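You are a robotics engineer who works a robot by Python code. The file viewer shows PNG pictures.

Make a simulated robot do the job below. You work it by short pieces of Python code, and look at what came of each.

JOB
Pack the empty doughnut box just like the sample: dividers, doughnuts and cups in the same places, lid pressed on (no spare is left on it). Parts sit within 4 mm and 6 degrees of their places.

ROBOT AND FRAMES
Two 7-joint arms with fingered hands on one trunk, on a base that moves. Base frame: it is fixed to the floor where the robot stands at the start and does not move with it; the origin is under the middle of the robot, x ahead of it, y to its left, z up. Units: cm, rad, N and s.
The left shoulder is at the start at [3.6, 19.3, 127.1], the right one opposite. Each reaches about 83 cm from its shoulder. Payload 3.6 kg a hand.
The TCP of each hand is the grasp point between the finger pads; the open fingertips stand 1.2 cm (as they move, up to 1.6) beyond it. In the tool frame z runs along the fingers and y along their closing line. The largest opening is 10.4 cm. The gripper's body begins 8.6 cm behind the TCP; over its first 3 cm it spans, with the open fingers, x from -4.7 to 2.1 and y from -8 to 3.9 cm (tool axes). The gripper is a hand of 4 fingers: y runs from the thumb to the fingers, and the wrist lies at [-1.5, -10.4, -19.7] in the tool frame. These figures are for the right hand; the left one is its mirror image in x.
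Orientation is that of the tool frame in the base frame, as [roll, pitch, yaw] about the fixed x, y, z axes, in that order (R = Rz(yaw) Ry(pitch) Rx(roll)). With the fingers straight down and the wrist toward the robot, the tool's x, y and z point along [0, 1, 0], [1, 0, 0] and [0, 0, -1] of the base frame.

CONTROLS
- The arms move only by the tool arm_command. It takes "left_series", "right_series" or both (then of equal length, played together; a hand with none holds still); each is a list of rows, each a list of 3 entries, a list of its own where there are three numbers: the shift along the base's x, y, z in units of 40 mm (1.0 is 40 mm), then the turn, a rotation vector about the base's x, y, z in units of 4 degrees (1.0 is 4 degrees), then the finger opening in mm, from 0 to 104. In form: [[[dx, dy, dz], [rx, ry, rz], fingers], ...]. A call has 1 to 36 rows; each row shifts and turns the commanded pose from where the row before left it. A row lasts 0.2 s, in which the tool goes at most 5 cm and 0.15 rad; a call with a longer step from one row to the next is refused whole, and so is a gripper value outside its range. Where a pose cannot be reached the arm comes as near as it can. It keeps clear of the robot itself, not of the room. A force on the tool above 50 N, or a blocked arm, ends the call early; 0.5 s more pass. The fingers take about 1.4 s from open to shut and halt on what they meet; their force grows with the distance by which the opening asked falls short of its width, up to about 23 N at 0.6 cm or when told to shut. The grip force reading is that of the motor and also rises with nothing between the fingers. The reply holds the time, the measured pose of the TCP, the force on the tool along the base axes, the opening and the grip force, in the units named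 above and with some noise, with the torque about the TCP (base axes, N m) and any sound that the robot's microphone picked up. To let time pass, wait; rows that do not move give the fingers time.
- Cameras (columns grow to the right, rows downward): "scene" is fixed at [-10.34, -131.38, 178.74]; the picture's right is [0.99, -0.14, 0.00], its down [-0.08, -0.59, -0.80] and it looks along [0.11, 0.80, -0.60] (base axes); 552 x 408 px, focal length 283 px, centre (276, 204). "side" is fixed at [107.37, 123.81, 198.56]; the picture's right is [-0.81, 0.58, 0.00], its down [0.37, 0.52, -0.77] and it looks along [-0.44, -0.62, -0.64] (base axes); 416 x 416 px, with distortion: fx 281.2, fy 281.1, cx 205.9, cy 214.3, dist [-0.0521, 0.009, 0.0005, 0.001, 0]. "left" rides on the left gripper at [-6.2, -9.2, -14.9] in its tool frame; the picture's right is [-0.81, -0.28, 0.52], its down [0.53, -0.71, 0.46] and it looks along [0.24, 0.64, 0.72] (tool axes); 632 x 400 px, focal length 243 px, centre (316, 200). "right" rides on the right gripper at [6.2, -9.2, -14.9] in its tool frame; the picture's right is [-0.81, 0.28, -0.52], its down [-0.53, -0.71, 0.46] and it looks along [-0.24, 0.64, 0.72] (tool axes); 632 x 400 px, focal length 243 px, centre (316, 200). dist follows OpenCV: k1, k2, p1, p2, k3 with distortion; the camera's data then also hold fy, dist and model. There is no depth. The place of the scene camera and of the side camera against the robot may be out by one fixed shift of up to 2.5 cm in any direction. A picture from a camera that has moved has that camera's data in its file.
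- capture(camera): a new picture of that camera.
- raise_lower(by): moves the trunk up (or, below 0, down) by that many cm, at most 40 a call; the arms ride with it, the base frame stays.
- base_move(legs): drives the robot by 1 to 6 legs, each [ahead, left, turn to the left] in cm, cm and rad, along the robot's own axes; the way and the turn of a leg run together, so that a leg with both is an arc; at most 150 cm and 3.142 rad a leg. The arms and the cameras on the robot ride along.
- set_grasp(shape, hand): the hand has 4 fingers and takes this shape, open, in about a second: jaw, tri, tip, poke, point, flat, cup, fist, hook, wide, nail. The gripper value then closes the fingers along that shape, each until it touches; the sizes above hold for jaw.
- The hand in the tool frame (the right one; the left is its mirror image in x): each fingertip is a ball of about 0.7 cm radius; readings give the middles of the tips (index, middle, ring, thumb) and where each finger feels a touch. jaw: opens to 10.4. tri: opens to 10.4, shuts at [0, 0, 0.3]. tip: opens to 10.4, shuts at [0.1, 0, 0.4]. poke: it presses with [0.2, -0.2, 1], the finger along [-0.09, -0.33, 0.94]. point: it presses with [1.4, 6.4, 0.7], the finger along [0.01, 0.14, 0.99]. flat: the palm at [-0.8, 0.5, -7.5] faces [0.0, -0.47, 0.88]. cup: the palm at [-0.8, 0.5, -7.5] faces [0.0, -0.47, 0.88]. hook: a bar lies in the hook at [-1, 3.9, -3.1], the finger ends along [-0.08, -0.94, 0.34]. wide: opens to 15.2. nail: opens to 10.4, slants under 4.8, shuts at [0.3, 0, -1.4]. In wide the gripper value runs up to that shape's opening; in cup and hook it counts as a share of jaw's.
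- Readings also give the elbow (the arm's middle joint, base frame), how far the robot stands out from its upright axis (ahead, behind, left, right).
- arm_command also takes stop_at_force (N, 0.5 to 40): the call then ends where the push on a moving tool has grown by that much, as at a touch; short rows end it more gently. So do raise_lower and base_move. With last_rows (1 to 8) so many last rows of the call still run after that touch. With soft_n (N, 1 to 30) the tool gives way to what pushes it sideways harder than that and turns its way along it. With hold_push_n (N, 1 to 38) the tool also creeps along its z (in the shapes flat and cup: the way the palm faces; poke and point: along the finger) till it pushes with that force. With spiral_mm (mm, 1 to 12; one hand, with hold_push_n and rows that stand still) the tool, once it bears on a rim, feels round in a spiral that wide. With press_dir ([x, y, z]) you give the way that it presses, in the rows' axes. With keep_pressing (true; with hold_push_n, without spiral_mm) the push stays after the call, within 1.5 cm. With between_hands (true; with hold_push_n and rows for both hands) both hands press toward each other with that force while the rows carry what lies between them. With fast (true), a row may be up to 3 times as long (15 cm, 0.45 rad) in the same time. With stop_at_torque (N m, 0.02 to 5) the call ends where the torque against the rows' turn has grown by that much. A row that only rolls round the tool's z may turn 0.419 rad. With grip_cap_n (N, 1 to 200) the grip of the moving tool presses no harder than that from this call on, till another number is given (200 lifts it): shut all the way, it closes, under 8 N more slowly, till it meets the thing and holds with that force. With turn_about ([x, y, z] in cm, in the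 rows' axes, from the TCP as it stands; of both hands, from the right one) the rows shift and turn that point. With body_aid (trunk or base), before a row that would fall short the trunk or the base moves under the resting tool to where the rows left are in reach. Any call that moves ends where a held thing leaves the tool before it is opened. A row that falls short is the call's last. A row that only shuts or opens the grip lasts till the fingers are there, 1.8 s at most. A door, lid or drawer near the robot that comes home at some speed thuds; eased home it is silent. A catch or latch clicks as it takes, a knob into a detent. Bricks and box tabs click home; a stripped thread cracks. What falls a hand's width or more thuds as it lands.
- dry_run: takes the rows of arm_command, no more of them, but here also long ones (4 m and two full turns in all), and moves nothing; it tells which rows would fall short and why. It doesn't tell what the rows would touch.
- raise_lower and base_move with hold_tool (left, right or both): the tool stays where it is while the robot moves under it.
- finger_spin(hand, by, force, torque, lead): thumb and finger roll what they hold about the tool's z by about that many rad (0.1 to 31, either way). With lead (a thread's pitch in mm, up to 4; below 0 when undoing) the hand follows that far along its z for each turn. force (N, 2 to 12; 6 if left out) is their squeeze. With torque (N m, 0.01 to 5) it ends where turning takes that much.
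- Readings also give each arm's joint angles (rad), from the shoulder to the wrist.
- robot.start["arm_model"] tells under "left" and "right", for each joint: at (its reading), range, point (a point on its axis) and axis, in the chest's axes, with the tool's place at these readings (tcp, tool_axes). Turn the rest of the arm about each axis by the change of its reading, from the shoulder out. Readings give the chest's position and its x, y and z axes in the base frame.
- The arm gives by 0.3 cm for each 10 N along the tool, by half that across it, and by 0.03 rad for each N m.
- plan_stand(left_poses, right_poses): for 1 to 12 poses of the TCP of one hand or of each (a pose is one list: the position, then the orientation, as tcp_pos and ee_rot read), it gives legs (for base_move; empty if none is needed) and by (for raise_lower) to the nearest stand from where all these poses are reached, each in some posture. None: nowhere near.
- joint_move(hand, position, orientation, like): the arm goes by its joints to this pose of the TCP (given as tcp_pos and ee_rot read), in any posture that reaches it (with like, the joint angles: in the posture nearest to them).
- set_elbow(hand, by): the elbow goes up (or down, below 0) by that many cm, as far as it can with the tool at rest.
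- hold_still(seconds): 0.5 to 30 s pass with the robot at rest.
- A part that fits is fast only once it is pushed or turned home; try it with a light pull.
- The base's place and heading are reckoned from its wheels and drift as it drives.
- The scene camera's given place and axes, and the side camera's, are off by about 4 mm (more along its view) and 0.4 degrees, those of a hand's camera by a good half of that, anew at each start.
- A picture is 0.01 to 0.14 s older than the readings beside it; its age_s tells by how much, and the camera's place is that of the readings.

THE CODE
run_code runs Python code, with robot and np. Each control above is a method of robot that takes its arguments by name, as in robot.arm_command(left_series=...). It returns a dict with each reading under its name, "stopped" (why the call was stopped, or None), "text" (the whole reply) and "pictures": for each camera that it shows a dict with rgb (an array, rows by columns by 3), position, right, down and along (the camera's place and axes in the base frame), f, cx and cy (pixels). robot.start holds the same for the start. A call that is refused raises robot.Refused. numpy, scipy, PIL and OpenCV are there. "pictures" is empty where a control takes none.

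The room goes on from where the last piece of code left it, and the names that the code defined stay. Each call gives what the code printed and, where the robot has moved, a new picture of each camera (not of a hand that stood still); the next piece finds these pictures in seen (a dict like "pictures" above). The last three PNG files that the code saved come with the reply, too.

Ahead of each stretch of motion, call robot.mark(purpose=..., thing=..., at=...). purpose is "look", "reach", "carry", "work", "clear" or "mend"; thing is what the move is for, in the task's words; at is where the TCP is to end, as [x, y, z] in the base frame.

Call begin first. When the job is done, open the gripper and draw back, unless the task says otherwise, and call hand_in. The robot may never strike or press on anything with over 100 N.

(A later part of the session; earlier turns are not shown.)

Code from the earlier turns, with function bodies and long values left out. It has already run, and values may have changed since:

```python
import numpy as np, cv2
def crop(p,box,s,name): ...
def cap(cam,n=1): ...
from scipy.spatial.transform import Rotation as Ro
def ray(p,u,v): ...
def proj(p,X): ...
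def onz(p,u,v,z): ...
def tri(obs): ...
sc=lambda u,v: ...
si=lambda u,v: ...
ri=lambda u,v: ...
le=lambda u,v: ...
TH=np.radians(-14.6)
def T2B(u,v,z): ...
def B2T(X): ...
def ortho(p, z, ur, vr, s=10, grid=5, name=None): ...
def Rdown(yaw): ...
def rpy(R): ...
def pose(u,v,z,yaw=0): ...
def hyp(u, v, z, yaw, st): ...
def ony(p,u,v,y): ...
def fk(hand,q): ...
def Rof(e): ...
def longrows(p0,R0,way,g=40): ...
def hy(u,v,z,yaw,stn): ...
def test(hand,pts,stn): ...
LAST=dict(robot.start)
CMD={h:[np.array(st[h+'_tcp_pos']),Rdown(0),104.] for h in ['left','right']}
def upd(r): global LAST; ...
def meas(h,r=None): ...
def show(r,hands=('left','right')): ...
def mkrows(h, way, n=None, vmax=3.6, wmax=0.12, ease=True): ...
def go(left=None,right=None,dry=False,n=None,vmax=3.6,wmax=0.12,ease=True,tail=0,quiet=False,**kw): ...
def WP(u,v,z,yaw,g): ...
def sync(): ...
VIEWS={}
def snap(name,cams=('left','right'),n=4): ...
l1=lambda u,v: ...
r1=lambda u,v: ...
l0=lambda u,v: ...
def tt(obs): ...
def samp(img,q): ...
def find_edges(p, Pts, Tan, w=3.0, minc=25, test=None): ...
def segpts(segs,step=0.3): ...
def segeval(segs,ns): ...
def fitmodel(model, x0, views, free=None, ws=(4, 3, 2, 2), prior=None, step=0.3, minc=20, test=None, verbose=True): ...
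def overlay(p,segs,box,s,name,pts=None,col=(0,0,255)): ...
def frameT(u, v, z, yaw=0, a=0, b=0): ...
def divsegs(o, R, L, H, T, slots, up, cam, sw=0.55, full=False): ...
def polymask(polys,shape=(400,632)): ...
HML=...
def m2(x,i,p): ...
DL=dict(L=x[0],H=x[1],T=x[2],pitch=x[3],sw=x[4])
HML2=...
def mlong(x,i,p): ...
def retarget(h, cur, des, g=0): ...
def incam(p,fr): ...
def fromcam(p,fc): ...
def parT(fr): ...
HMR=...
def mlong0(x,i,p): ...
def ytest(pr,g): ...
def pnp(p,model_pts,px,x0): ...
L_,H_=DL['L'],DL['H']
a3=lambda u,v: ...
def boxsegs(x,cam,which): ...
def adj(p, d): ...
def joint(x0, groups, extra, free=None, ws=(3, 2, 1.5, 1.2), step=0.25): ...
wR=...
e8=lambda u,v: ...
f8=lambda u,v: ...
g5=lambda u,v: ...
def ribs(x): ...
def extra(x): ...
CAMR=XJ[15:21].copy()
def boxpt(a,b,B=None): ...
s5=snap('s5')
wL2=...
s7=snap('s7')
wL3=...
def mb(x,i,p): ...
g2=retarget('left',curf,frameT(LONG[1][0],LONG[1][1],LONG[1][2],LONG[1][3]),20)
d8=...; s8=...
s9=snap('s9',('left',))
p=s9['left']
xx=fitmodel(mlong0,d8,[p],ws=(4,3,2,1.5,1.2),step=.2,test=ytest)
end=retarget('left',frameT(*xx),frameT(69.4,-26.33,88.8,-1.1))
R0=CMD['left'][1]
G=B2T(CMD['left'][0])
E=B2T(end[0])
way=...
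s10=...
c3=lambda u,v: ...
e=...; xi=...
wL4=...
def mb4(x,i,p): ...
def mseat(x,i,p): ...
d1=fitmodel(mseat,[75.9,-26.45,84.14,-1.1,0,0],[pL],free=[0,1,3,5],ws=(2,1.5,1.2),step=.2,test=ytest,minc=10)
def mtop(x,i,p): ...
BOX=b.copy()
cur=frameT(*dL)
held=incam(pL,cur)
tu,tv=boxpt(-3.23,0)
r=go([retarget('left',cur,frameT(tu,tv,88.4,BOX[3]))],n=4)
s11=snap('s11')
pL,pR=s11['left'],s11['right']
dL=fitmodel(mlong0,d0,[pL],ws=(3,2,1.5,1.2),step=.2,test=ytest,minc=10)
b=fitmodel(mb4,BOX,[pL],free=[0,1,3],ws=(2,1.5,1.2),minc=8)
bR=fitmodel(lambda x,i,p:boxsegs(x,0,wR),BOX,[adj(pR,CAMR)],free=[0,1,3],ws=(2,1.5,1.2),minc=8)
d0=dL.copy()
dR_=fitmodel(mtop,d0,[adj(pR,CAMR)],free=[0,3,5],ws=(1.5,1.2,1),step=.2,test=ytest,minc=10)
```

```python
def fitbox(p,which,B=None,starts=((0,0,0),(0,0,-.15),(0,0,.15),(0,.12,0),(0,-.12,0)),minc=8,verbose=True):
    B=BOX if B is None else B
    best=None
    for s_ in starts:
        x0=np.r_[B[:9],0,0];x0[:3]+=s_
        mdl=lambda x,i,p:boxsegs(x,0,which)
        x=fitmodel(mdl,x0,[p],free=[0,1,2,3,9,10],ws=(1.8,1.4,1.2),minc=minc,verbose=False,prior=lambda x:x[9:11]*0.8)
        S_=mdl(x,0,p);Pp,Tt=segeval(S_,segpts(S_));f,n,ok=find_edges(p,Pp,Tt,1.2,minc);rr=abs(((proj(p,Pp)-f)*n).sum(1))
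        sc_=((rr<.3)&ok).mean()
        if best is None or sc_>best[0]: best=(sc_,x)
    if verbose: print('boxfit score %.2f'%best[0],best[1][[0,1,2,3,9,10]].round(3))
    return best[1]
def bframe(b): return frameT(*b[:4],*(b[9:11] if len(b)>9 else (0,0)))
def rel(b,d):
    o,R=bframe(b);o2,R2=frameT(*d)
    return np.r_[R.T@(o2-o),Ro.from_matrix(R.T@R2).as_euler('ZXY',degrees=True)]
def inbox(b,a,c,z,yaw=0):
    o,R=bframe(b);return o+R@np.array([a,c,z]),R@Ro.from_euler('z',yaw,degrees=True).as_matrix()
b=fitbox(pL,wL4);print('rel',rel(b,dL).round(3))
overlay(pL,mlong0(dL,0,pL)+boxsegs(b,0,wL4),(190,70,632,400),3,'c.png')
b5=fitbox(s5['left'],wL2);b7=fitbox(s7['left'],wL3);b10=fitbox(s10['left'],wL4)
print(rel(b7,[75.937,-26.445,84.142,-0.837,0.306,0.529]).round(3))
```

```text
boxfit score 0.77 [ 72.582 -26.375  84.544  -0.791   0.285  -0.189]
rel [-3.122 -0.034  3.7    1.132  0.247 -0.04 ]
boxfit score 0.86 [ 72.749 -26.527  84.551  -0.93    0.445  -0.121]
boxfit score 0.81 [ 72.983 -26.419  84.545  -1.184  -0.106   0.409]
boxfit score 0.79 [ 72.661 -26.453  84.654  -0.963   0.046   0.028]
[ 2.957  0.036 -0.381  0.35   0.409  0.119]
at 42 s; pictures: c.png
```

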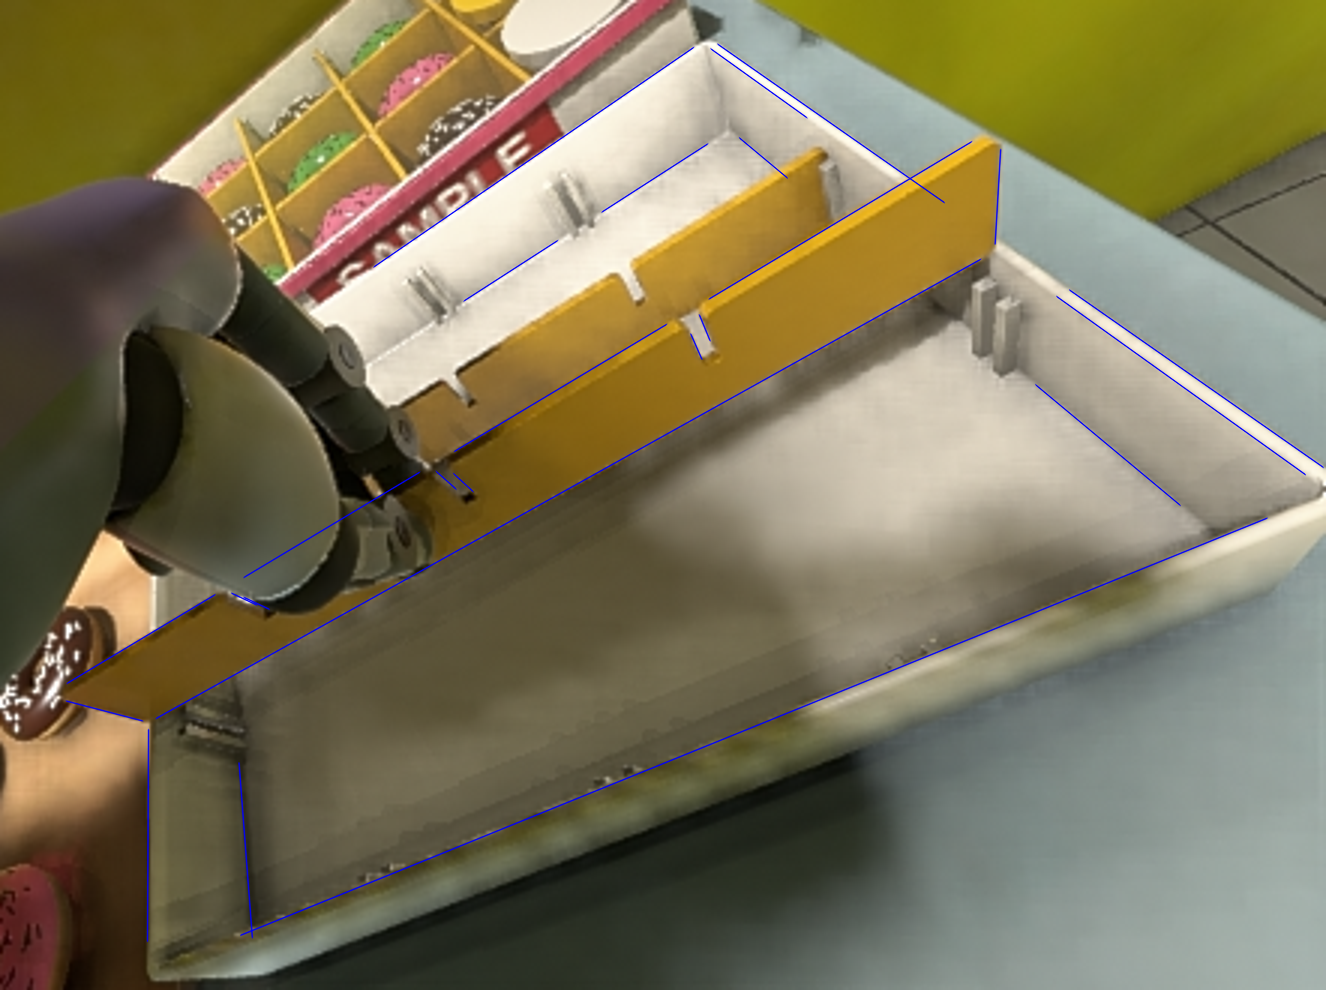

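```python
o,R=bframe(b)
c3=lambda u,v:(190+u/3,70+v/3)
for a in [(985,285),(1009,302),(190,712),(183,730)]: print((R.T@(onz(pL,*c3(*a),b[2]-.94)-o)).round(2))
cur=frameT(*dL);held=incam(pL,cur)
r=go([retarget('left',cur,inbox(b,-3.22,0,3.55)),retarget('left',cur,inbox(b,-3.22,0,2.7))],n=4,ease=False,stop_at_force=4)
s12=snap('s12');pL,pR=s12['left'],s12['right'];pL['mask']=HML2;pR['mask']=HMR
d0=parT(fromcam(pL,held));print('pred',d0.round(3))
dL=fitmodel(mlong0,d0,[pL],ws=(3,2,1.5,1.2),step=.2,test=ytest,minc=10);print('L',dL.round(3))
b=fitbox(pL,wL4);print('rel',rel(b,dL).round(3))
overlay(pL,mlong0(dL,0,pL)+boxsegs(b,0,wL4),(190,70,632,400),3,'c.png')
crop(pL,(490,110,560,200),10,'a.png');crop(pL,(205,270,285,340),10,'b.png')
```

```text
[ -2.97 -12.61  -0.87]
[ -3.64 -12.63  -0.87]
[-3.08 12.31 -0.99]
[-3.53 12.63 -0.99]
t 42.9 stopped: None
  left T [ 69.43 -24.2   86.38] yaw -0.12 zax [ 0.075  0.002 -0.997] F [0.1 0.8 0. ] M [-0.01  0.03 -0.01] w 0.02 gf 14.8
  | left_touch: [[-0.83, 0.1, 0.43], [0.79, 0.19, 0.29], -, [-0.1, -0.1, 0.35]]
  | left joints allow a turn about the tool's z of: [1.571, -0.524]
  | stops so far: 1
pred [ 69.342 -26.388  87.226  -0.85    0.047  -0.221]
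n 192 med|r| 0.098 inl 0.94 sd [0.008 0.009 0.011 0.043 0.064 0.115]
L [ 69.345 -26.384  87.22   -0.878   0.036  -0.015]
boxfit score 0.76 [ 72.589 -26.433  84.592  -0.821   0.249  -0.141]
rel [-3.238  0.014  2.636 -0.056 -0.214  0.126]
at 43 s; pictures: scene, left, side, c.png, a.png, b.png
```

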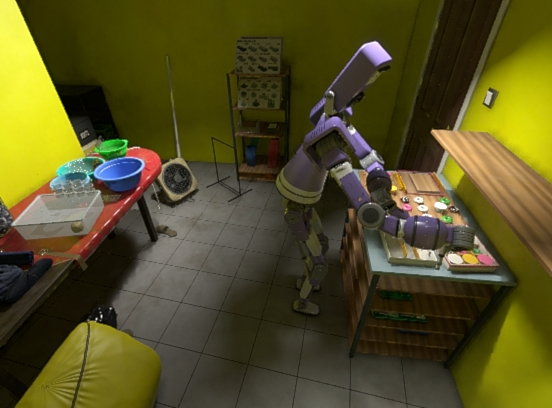

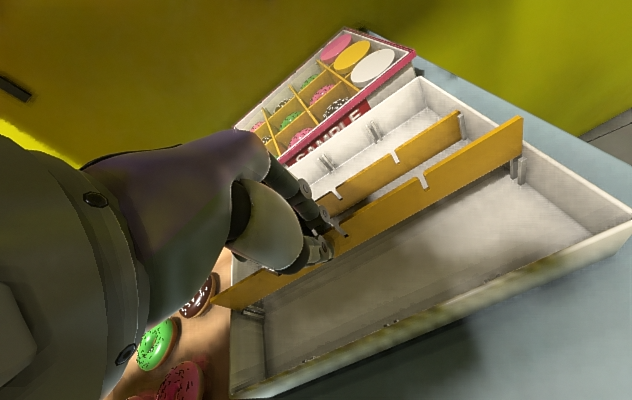

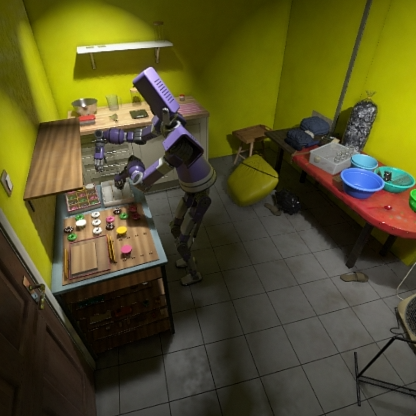

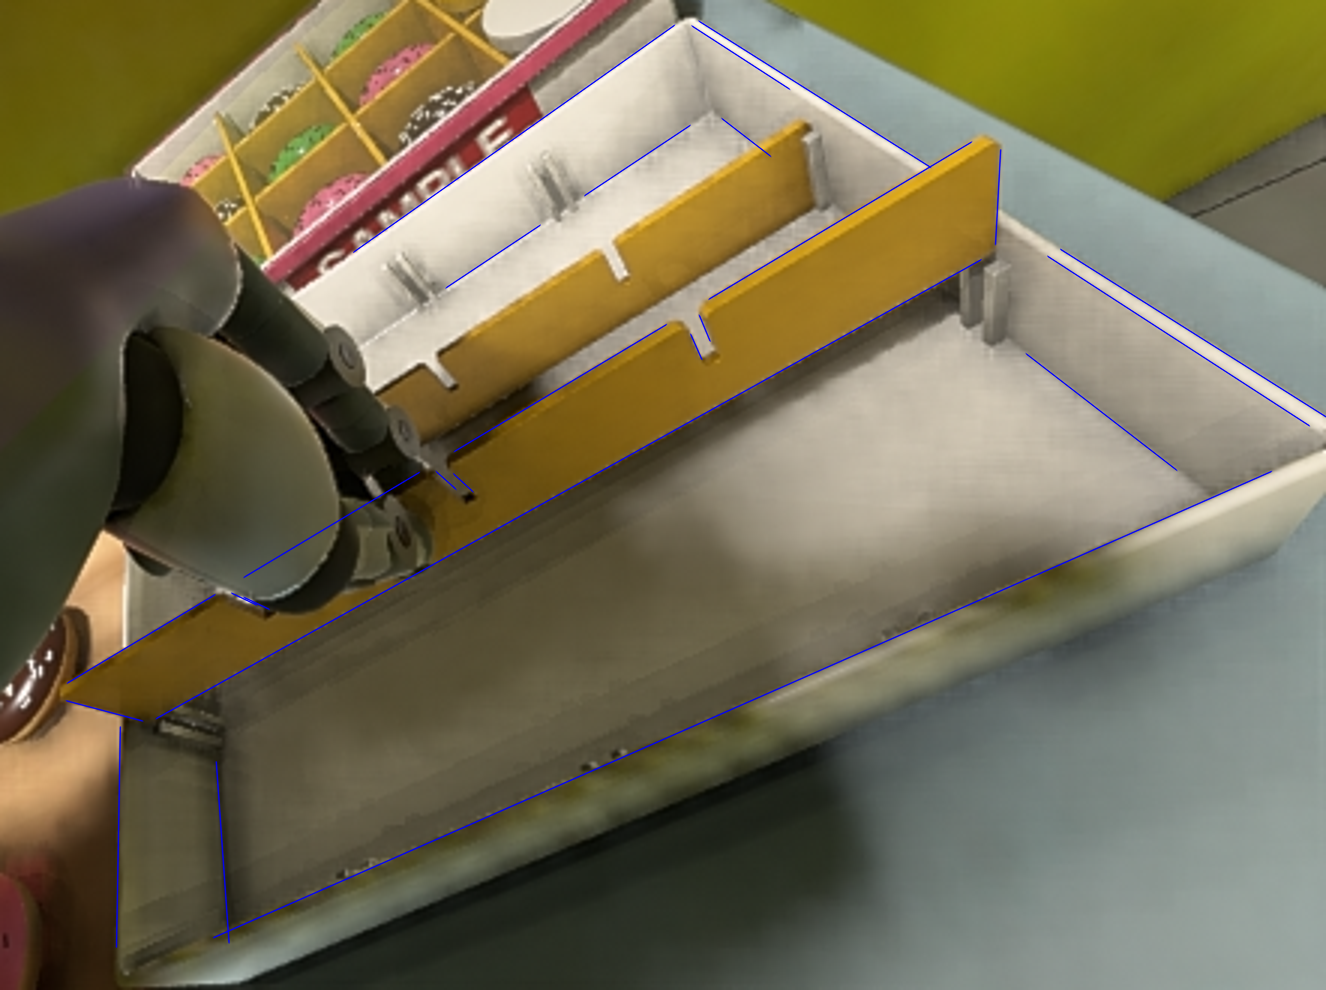

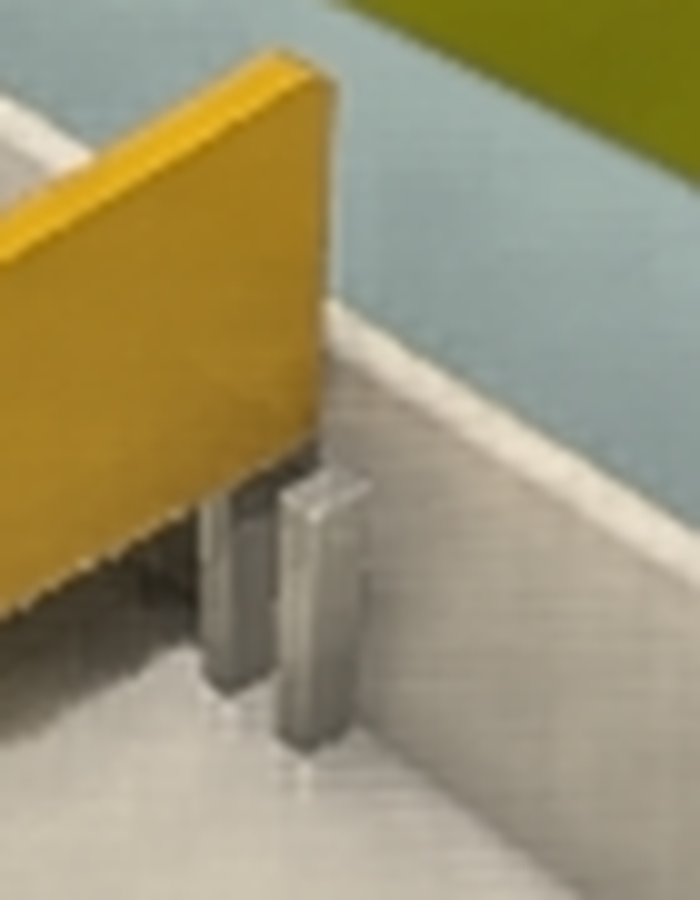

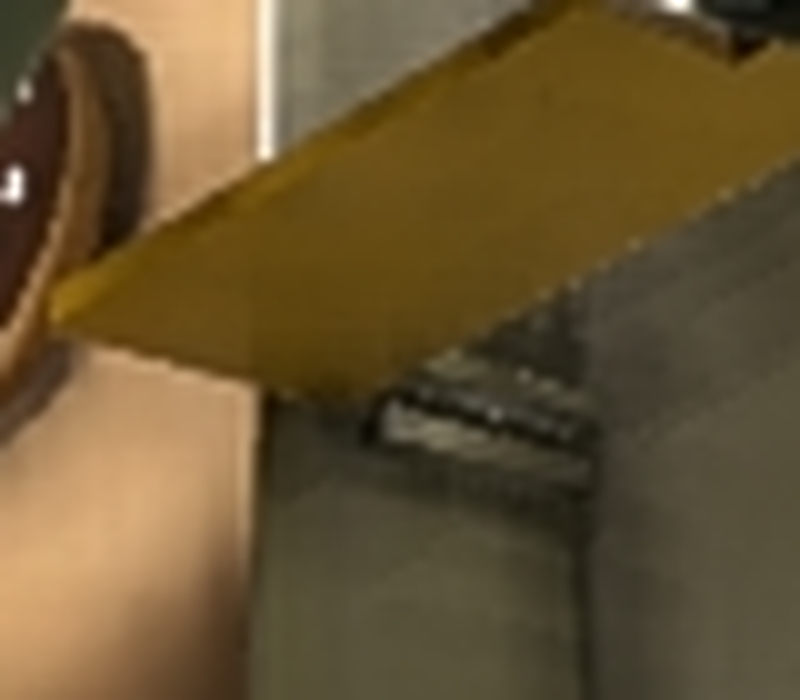

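```python
cur=frameT(*dL);held=incam(pL,cur)
r=go([retarget('left',cur,inbox(b,-3.26,0,2.3)),retarget('left',cur,inbox(b,-3.26,0,-0.9))],n=10,ease=False,stop_at_force=3.5)
s13=snap('s13');pL,pR=s13['left'],s13['right'];pL['mask']=HML2;pR['mask']=HMR
d0=parT(fromcam(pL,held));print('pred',d0.round(3))
dL=fitmodel(mlong0,d0,[pL],ws=(3,2,1.5,1.2),step=.2,test=ytest,minc=10);print('L',dL.round(3))
b=fitbox(pL,wL4);print('rel',rel(b,dL).round(3))
overlay(pL,mlong0(dL,0,pL)+boxsegs(b,0,wL4),(190,40,632,400),3,'c.png')
```

```text
t 45.8 stopped: stopped in row 10 (left hand): the force on the tool changed by as much as was asked; the commanded pose now lies on the row's line, as far along as the tool got
  left T [ 69.23 -24.27  83.13] yaw -0.10 zax [ 0.077  0.009 -0.997] F [-0.7  0.1  1.2] M [-0.01  0.02  0.02] w 0.02 gf 14.9
  | left_touch: [[-0.88, 0.22, 0.39], [0.81, 0.15, 0.3], -, [-0.05, -0.14, 0.3]]
  | left joints allow a turn about the tool's z of: [1.396, -0.524]
  | stops so far: 1
  | stopped in row 10 (left hand): the force on the tool changed by as much as was asked; the commanded pose now lies on the row's line, as far along as the tool got
pred [ 69.241 -26.588  84.045  -0.814   0.461   0.018]
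n 159 med|r| 0.065 inl 0.97 sd [0.017 0.009 0.022 0.072 0.098 0.132]
L [ 69.191 -26.571  84.136  -0.745   0.209  -0.467]
boxfit score 0.75 [ 72.547 -26.533  84.627  -0.715   0.146  -0.024]
rel [-3.356 -0.08  -0.489 -0.03   0.063 -0.443]
at 46 s; pictures: scene, left, side, c.png
```

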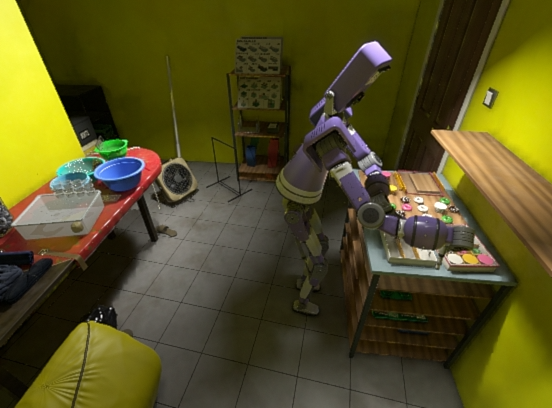

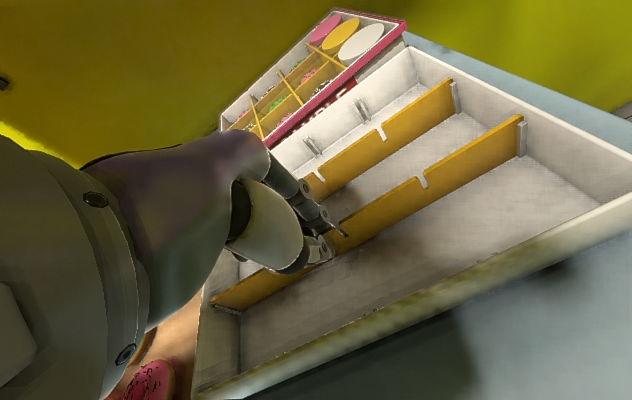

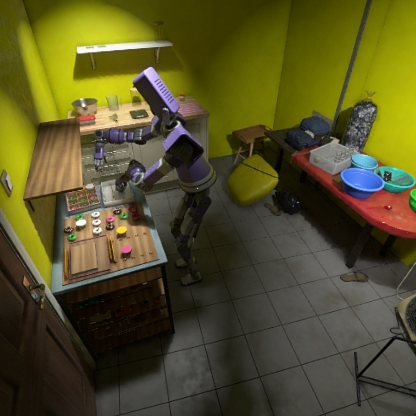

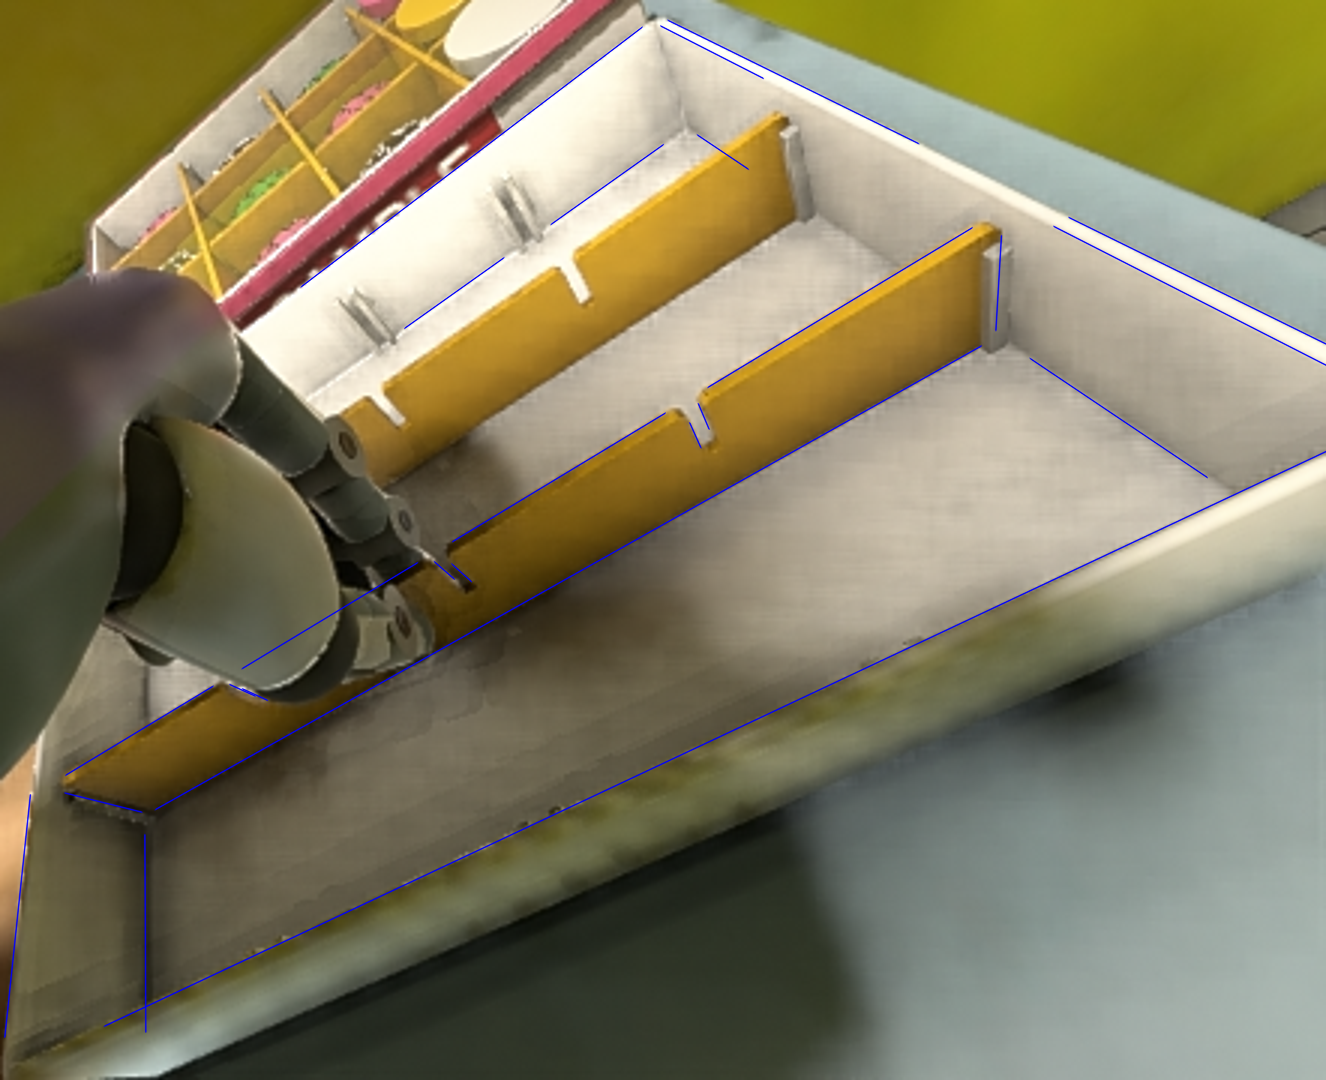

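```python
for k in ['s1L','s2L','s3L','s8L','s9L']: VIEWS[k]['mask']=HML
def mshort_full(x,p,L,H=None):
    return divsegs(*frameT(*x),L,H or DL['H'],DL['T'],[-DL['pitch']/2,DL['pitch']/2],False,p['position'],DL['sw'],full=True)
def ms1(x,i,p): return mshort_full(x[:6],p,x[6],x[7])
vs=[VIEWS[k] for k in ['s1L','s2L','s8L']]
S1=fitmodel(ms1,[82.3,29.0,84.57,-.6,0,0,19.0,3.35],vs,free=[0,1,2,3,5,6,7],ws=(3,2,1.5,1.2),step=.2,minc=12,prior=lambda x:[(x[6]-19)*3]);print(S1.round(3))
def ms2(x,i,p):
    o,R=frameT(*x[:6]);X=lambda a,b,c:o+R@np.array([a,b,c]);L=19.0
    return [(X(.16,-L/2+.3,0),X(.16,L/2-1,0)),(X(-.16,-L/2+.3,0),X(-.16,L/2-1,0)),(X(-.16,-L/2,-.3),X(-.16,-L/2,-3)),(X(-.16,-L/2+.2,-3.35),X(-.16,-L/2+1.2,-3.35))]
S2=fitmodel(ms2,[83.8,26.7,84.57,-.6,0,0],vs,free=[0,1,2,3,5],ws=(2,1.5,1.2),step=.2,minc=12);print(S2.round(3))
p=vs[0]
overlay(p,ms1(S1,0,p)+ms2(S2,0,p),(260,45,430,200),8,'a.png')
crop(VIEWS['s8L'],(240,45,420,190),8,'b.png')
crop(s8['right'],(270,0,380,70),12,'c.png')
```

```text
n 640 med|r| 0.126 inl 0.85 sd [0.033 0.014 0.023 0.06  0.893 0.049 0.011]
[82.627 29.003 84.538 -0.677  0.    32.776 18.862  2.86 ]
n 499 med|r| 0.103 inl 0.96 sd [0.029 0.022 0.02  0.053 0.849]
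[83.765 26.885 84.564 -0.553  0.    34.325]
at 46 s; pictures: a.png, b.png, c.png
```

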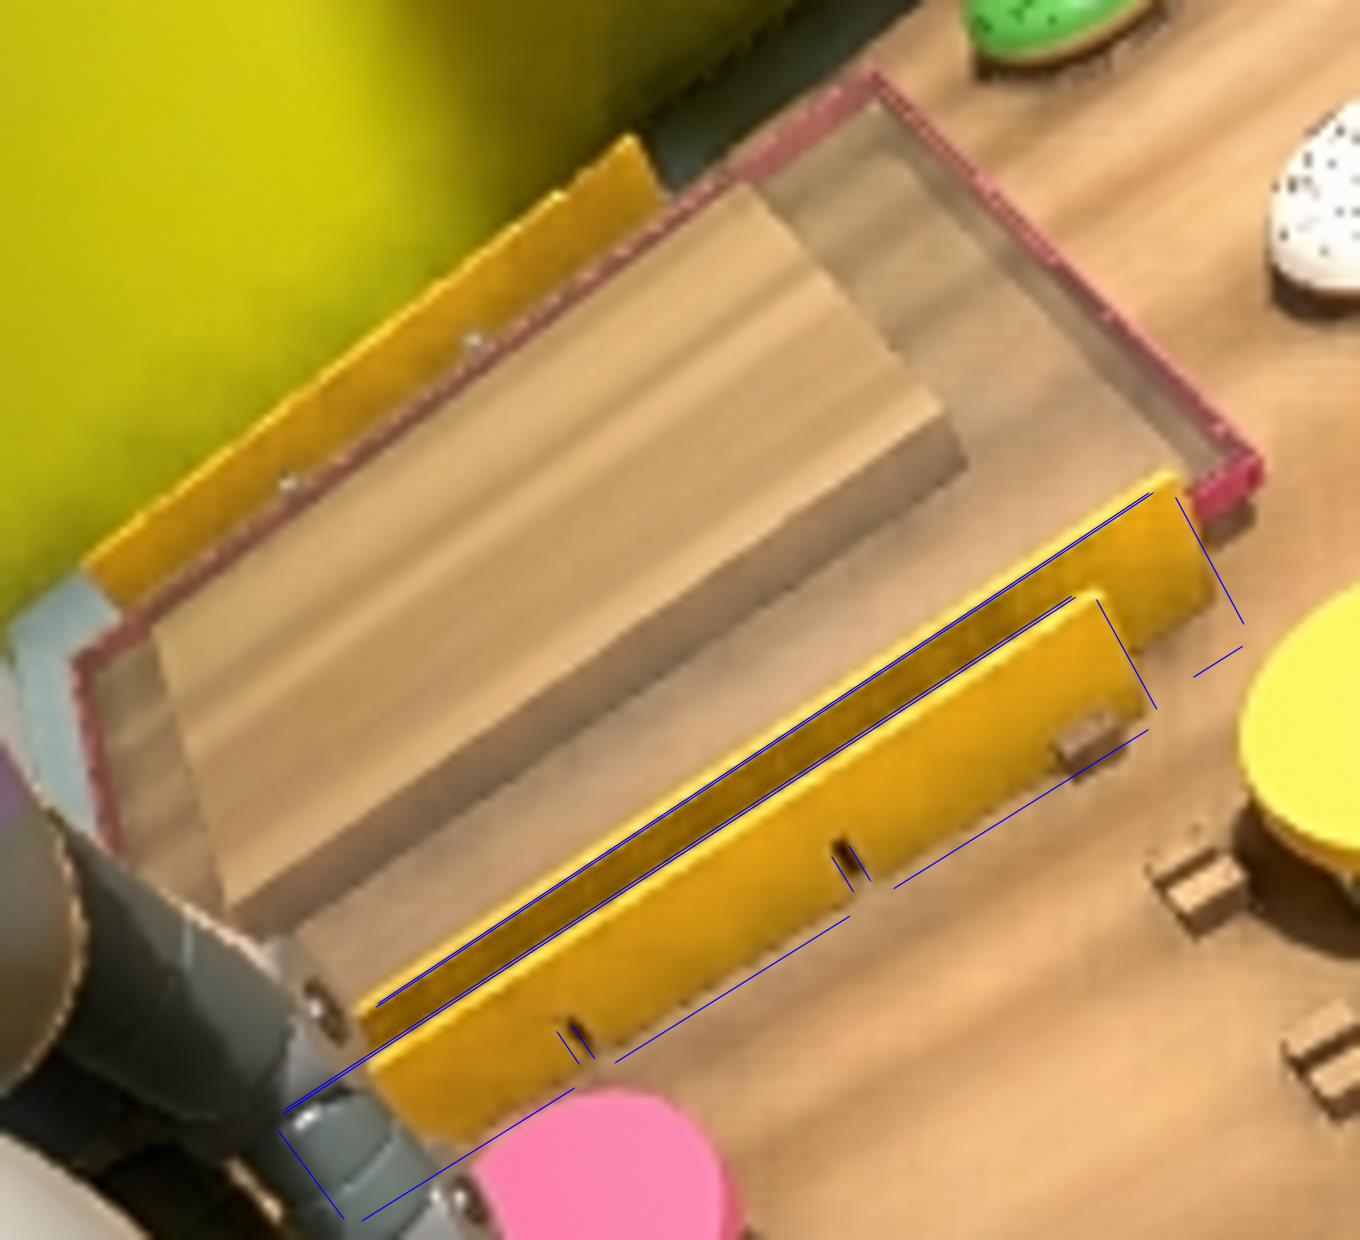

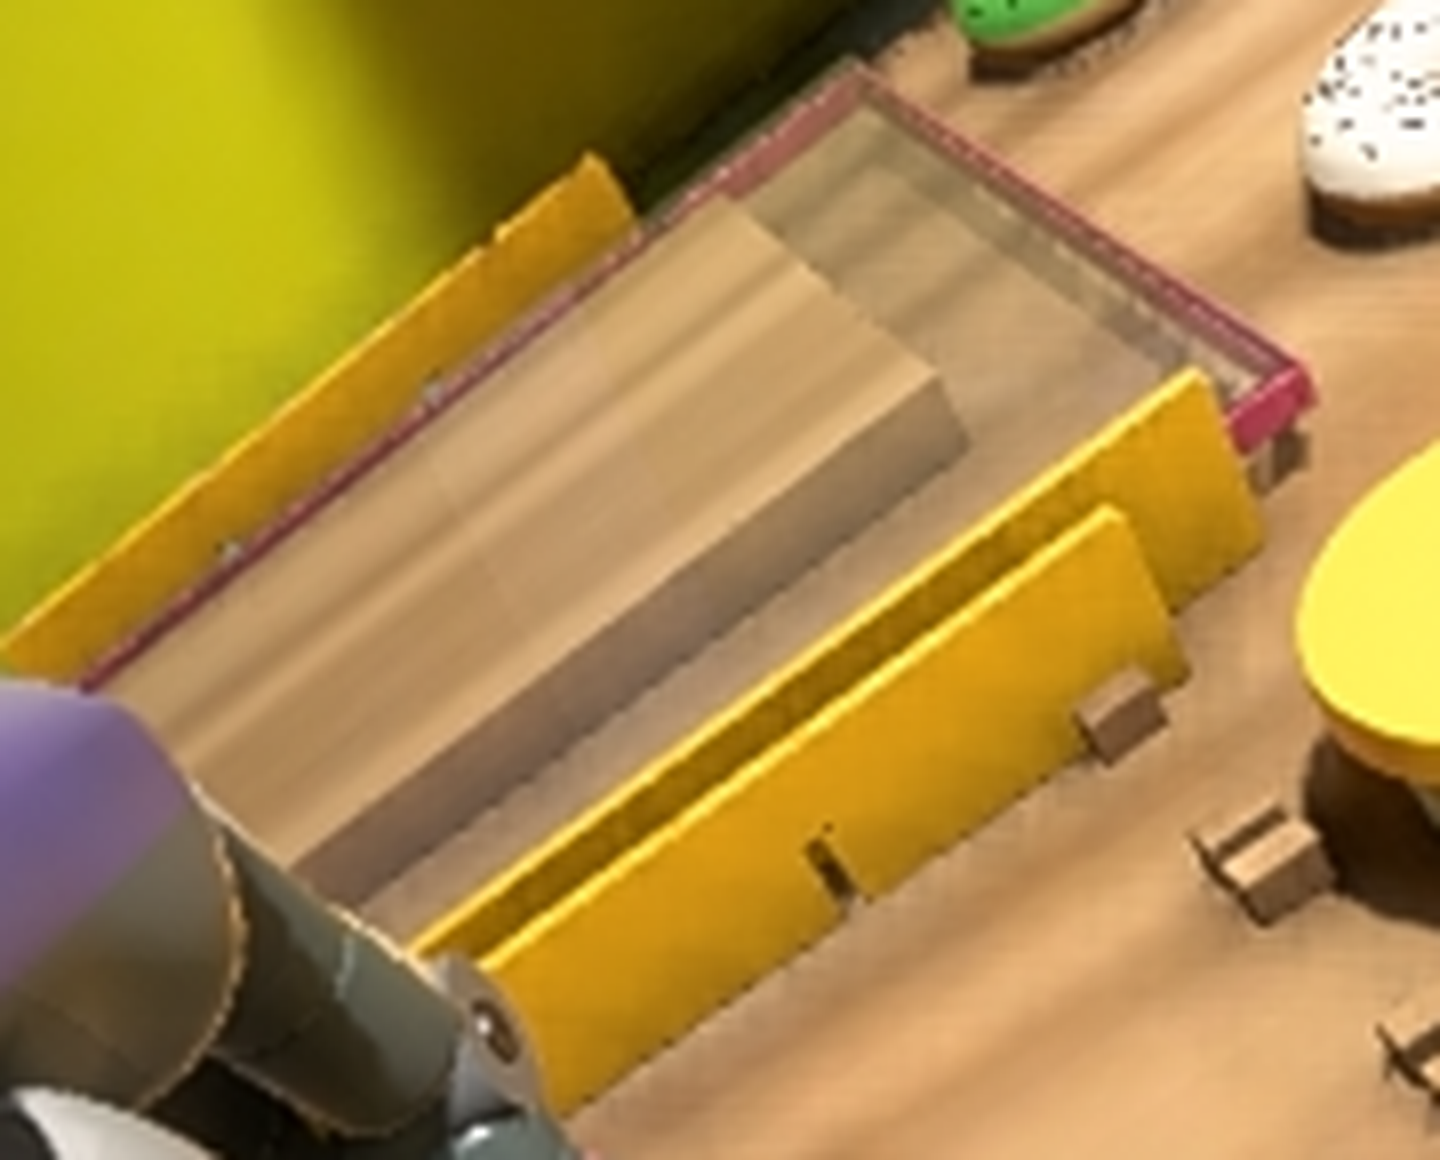

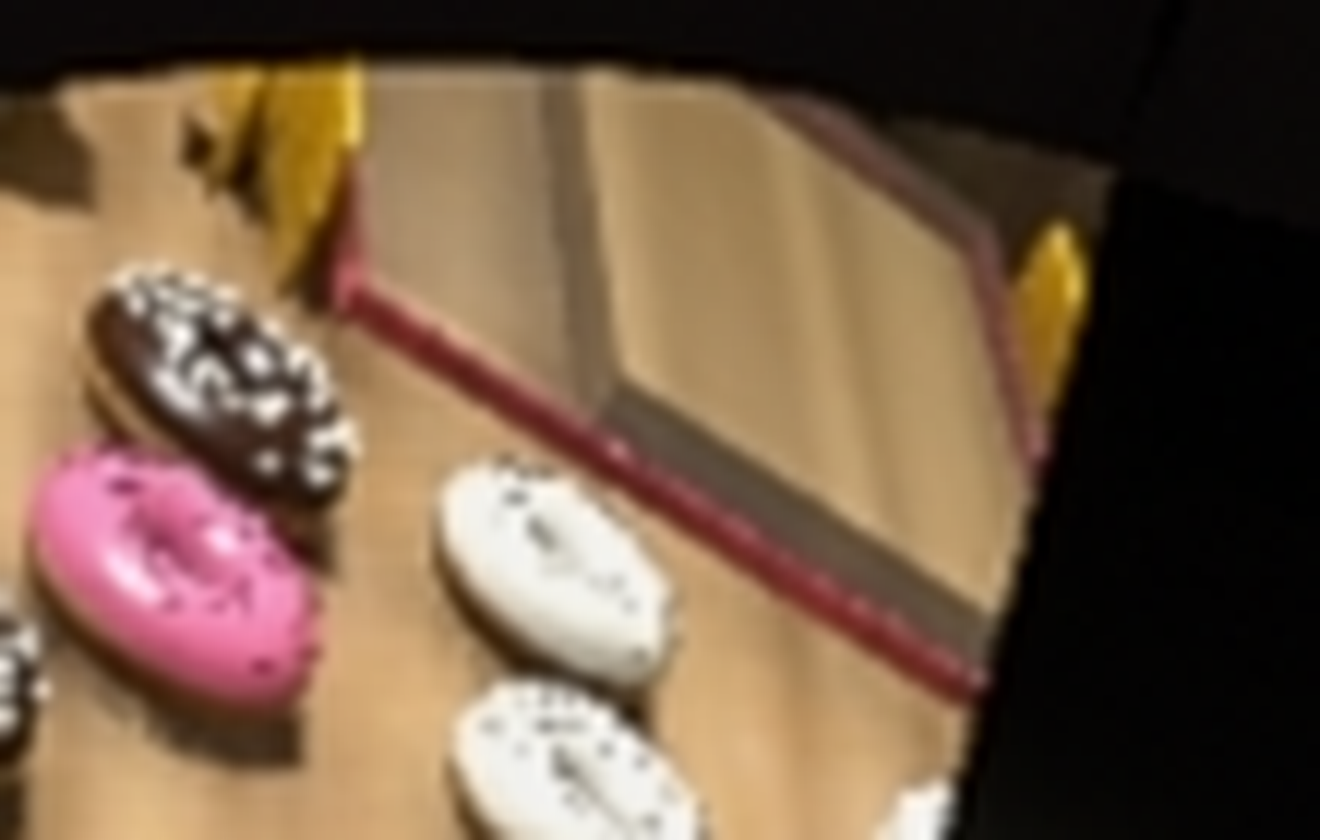

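```python
CMD['left'][1]=Rplace=retarget('left',cur,cur)[1]
P0=B2T(CMD['left'][0])
Rg=Rdown(TH+np.radians(-0.6))
way=[(T2B(P0[0],P0[1],86.5),Rplace,20),(T2B(71,-19,89.3),Rplace,20),(T2B(77,0,90),Rg,16),(T2B(82,18,89.8),Rg,14),(T2B(83.9,26.8,88.0),Rg,12)]
r=go(way,dry=True)
if 'every row' in r['text']:
    robot.mark(purpose='clear',thing='second long divider',at=[float(a) for a in way[0][0]])
    upd(robot.arm_command(left_series=[[[0,0,0],[0,0,0],20]]));CMD['left'][2]=20
    robot.mark(purpose='reach',thing='first short divider',at=[float(a) for a in T2B(83.9,26.8,84.3)])
    r=go(way,vmax=3.6);print(r['left_fingertips'])
    s14=snap('s14');pL=s14['left'];pL['mask']=HML
    crop(pL,(200,40,560,380),4,'a.png')
```

```text
20 rows: every row is in reach
t 51.6 stopped: None
  left T [84.19 26.83 88.11] yaw -0.69 zax [ 0.001 -0.004 -1.   ] F [ 0.1 -0.2 -0.1] M [0.01 0.02 0.01] w 1.15 gf 0.1
  | left joints allow a turn about the tool's z of: [0.349, -2.618]
  | stops so far: 1
[[-0.87, 1.34, 0.45], [0.97, 1.25, 0.42], [2.51, -0.72, -5.62], [0.01, -1.36, 0.25]]
at 52 s; pictures: scene, left, side, a.png
```

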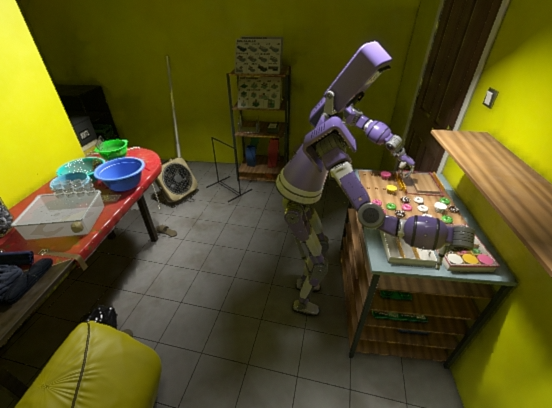

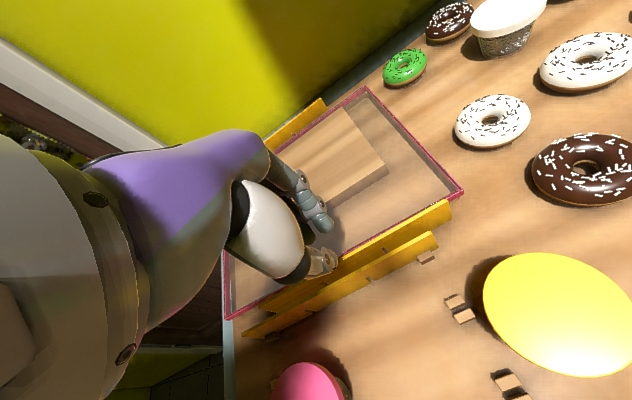

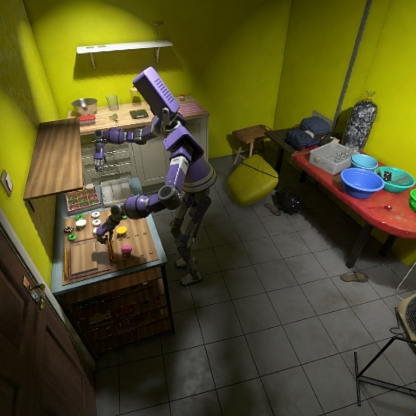

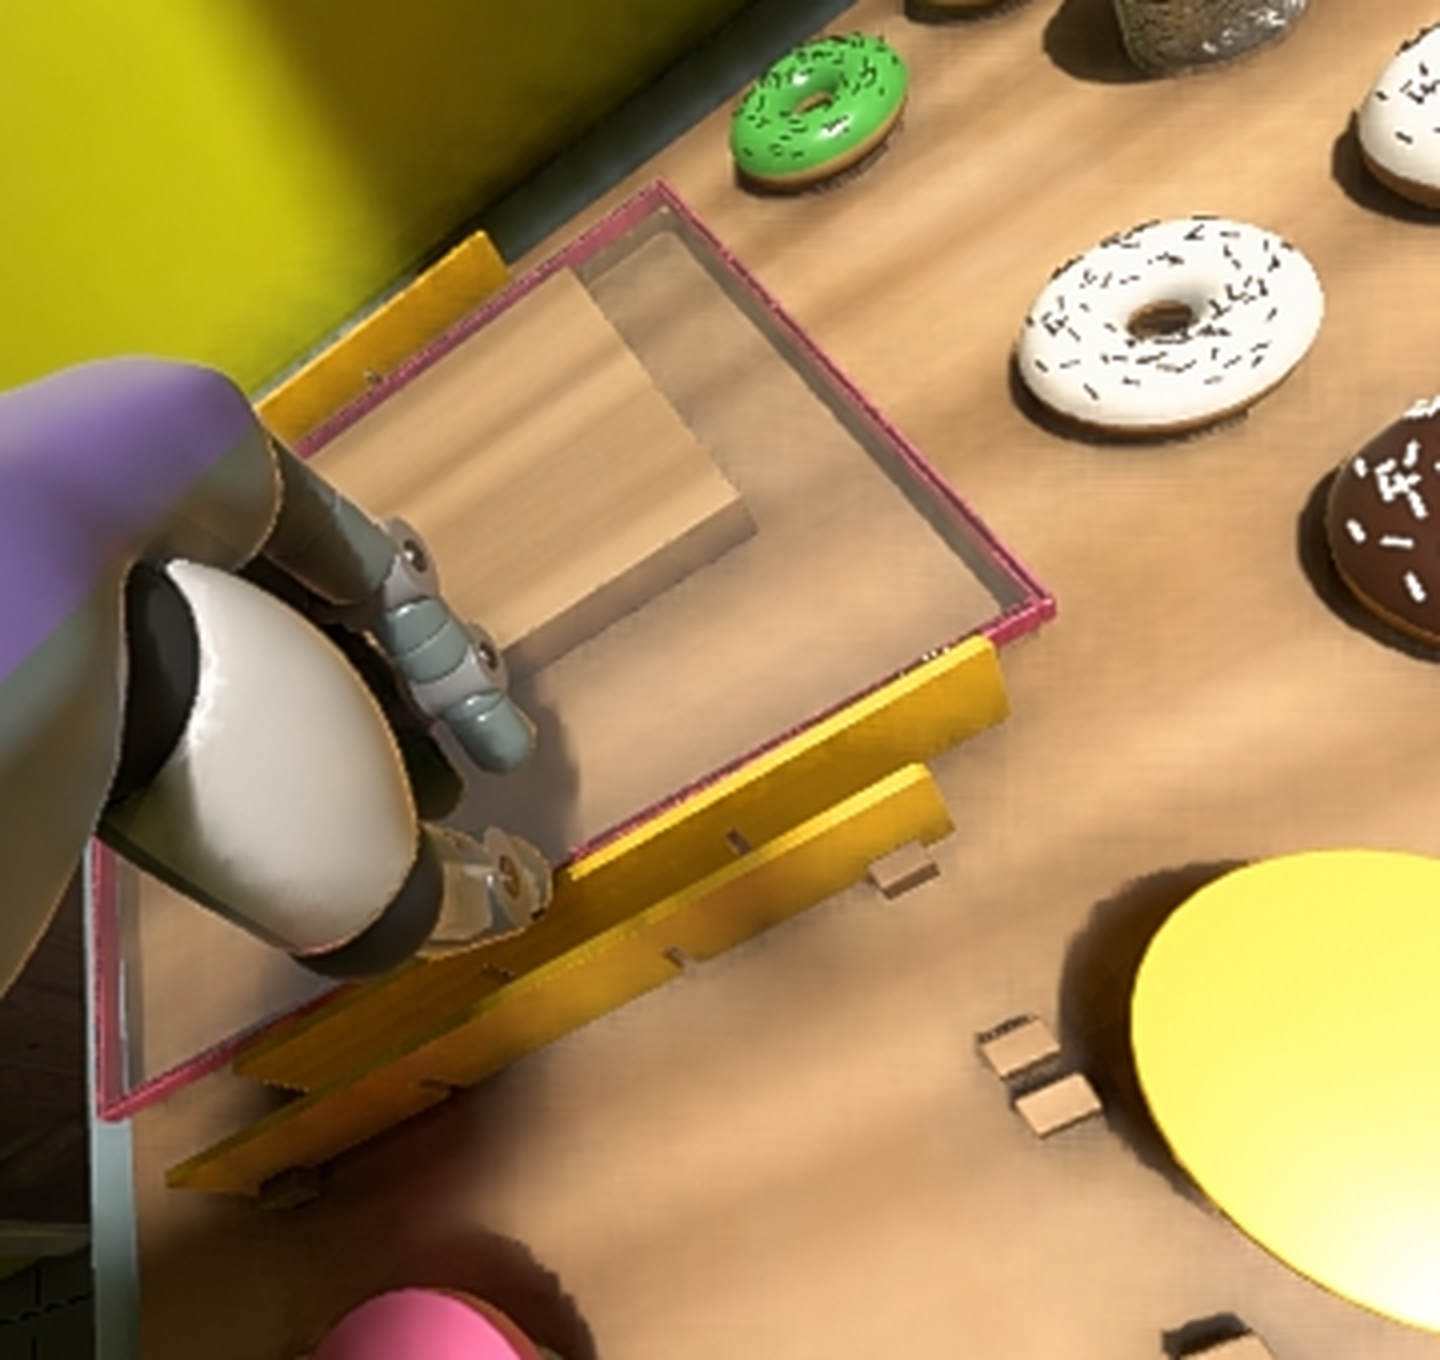

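```python
k4=lambda u,v:(pL,200+u/4,40+v/4)
a8=lambda u,v:(VIEWS['s1L'],260+u/8,45+v/8)
b8=lambda u,v:(VIEWS['s8L'],240+u/8,45+v/8)
print('lid NR top',tt([k4(1052,598),a8(1262,457),b8(1305,365)]))
print('lid NR bottom',tt([k4(1054,616),a8(1266,484),b8(1318,402)]))
print('lid FR top',tt([k4(658,180),a8(873,62),b8(853,60)]))
print('block NR top',tt([k4(740,497),a8(945,408),b8(937,375)]),'bottom',tt([k4(757,533),a8(968,460),b8(972,440)]))
print('block FR top',tt([k4(566,267),a8(745,183),b8(722,193)]))
print('S1 right top',tt([k4(918,767),a8(1095,593),b8(1112,510)]),'bottom',tt([k4(956,828),a8(1147,712),b8(1190,672)]))
print('S2 right top',tt([k4(986,640),a8(1174,473),b8(1197,373)]),'bottom',tt([k4(1009,718),a8(1216,598),b8(1264,546)]))
print('S3 right top',tt([k4(484,232),a8(633,136),b8(591,153)]))
for n,a,z in [('S1l',(167,1182),84.57),('S2l',(234,1070),84.57),('lidNL',(100,1118),83.4)]: print(n,B2T(onz(*k4(*a),z)).round(2))
print('S3l',B2T(onz(*a8(82,565),84.57)).round(2),'lidFL',B2T(onz(*a8(70,660),83.4)).round(2),'blockNL',B2T(onz(*a8(228,907),83.2)).round(2),'blockFL',B2T(onz(*a8(153,625),83.2)).round(2))
```

```text
lid NR top (array([84.83, 15.24, 82.77]), [0.07, 0.04, 0.06])
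lid NR bottom (array([84.78, 15.29, 82.11]), [0.07, 0.04, 0.03])
lid FR top (array([104.83,  14.74,  83.18]), [0.01, 0.04, 0.04])
block NR top (array([91.66, 18.88, 82.82]), [0.08, 0.03, 0.06]) bottom (array([91.42, 18.93, 81.44]), [0.03, 0.04, 0.03])
block FR top (array([104.62,  18.77,  82.78]), [0.03, 0.04, 0.02])
S1 right top (array([82.42, 19.47, 84.42]), [0.07, 0.05, 0.03]) bottom (array([82.24, 19.41, 81.18]), [0.13, 0.07, 0.07])
S2 right top (array([83.94, 17.09, 84.45]), [0.09, 0.03, 0.07]) bottom (array([83.73, 17.16, 81.25]), [0.09, 0.02, 0.08])
S3 right top (array([106.8 ,  20.5 ,  84.56]), [0.15, 0.01, 0.14])
S1l [82.4  38.22 84.57]
S2l [83.97 35.9  84.57]
lidNL [85.3  41.47 83.4 ]
S3l [106.9   39.48  84.57] lidFL [105.14  41.23  83.4 ] blockNL [91.4  38.67 83.2 ] blockFL [104.22  38.46  83.2 ]
at 52 s; pictures: none, as the robot has not moved
```

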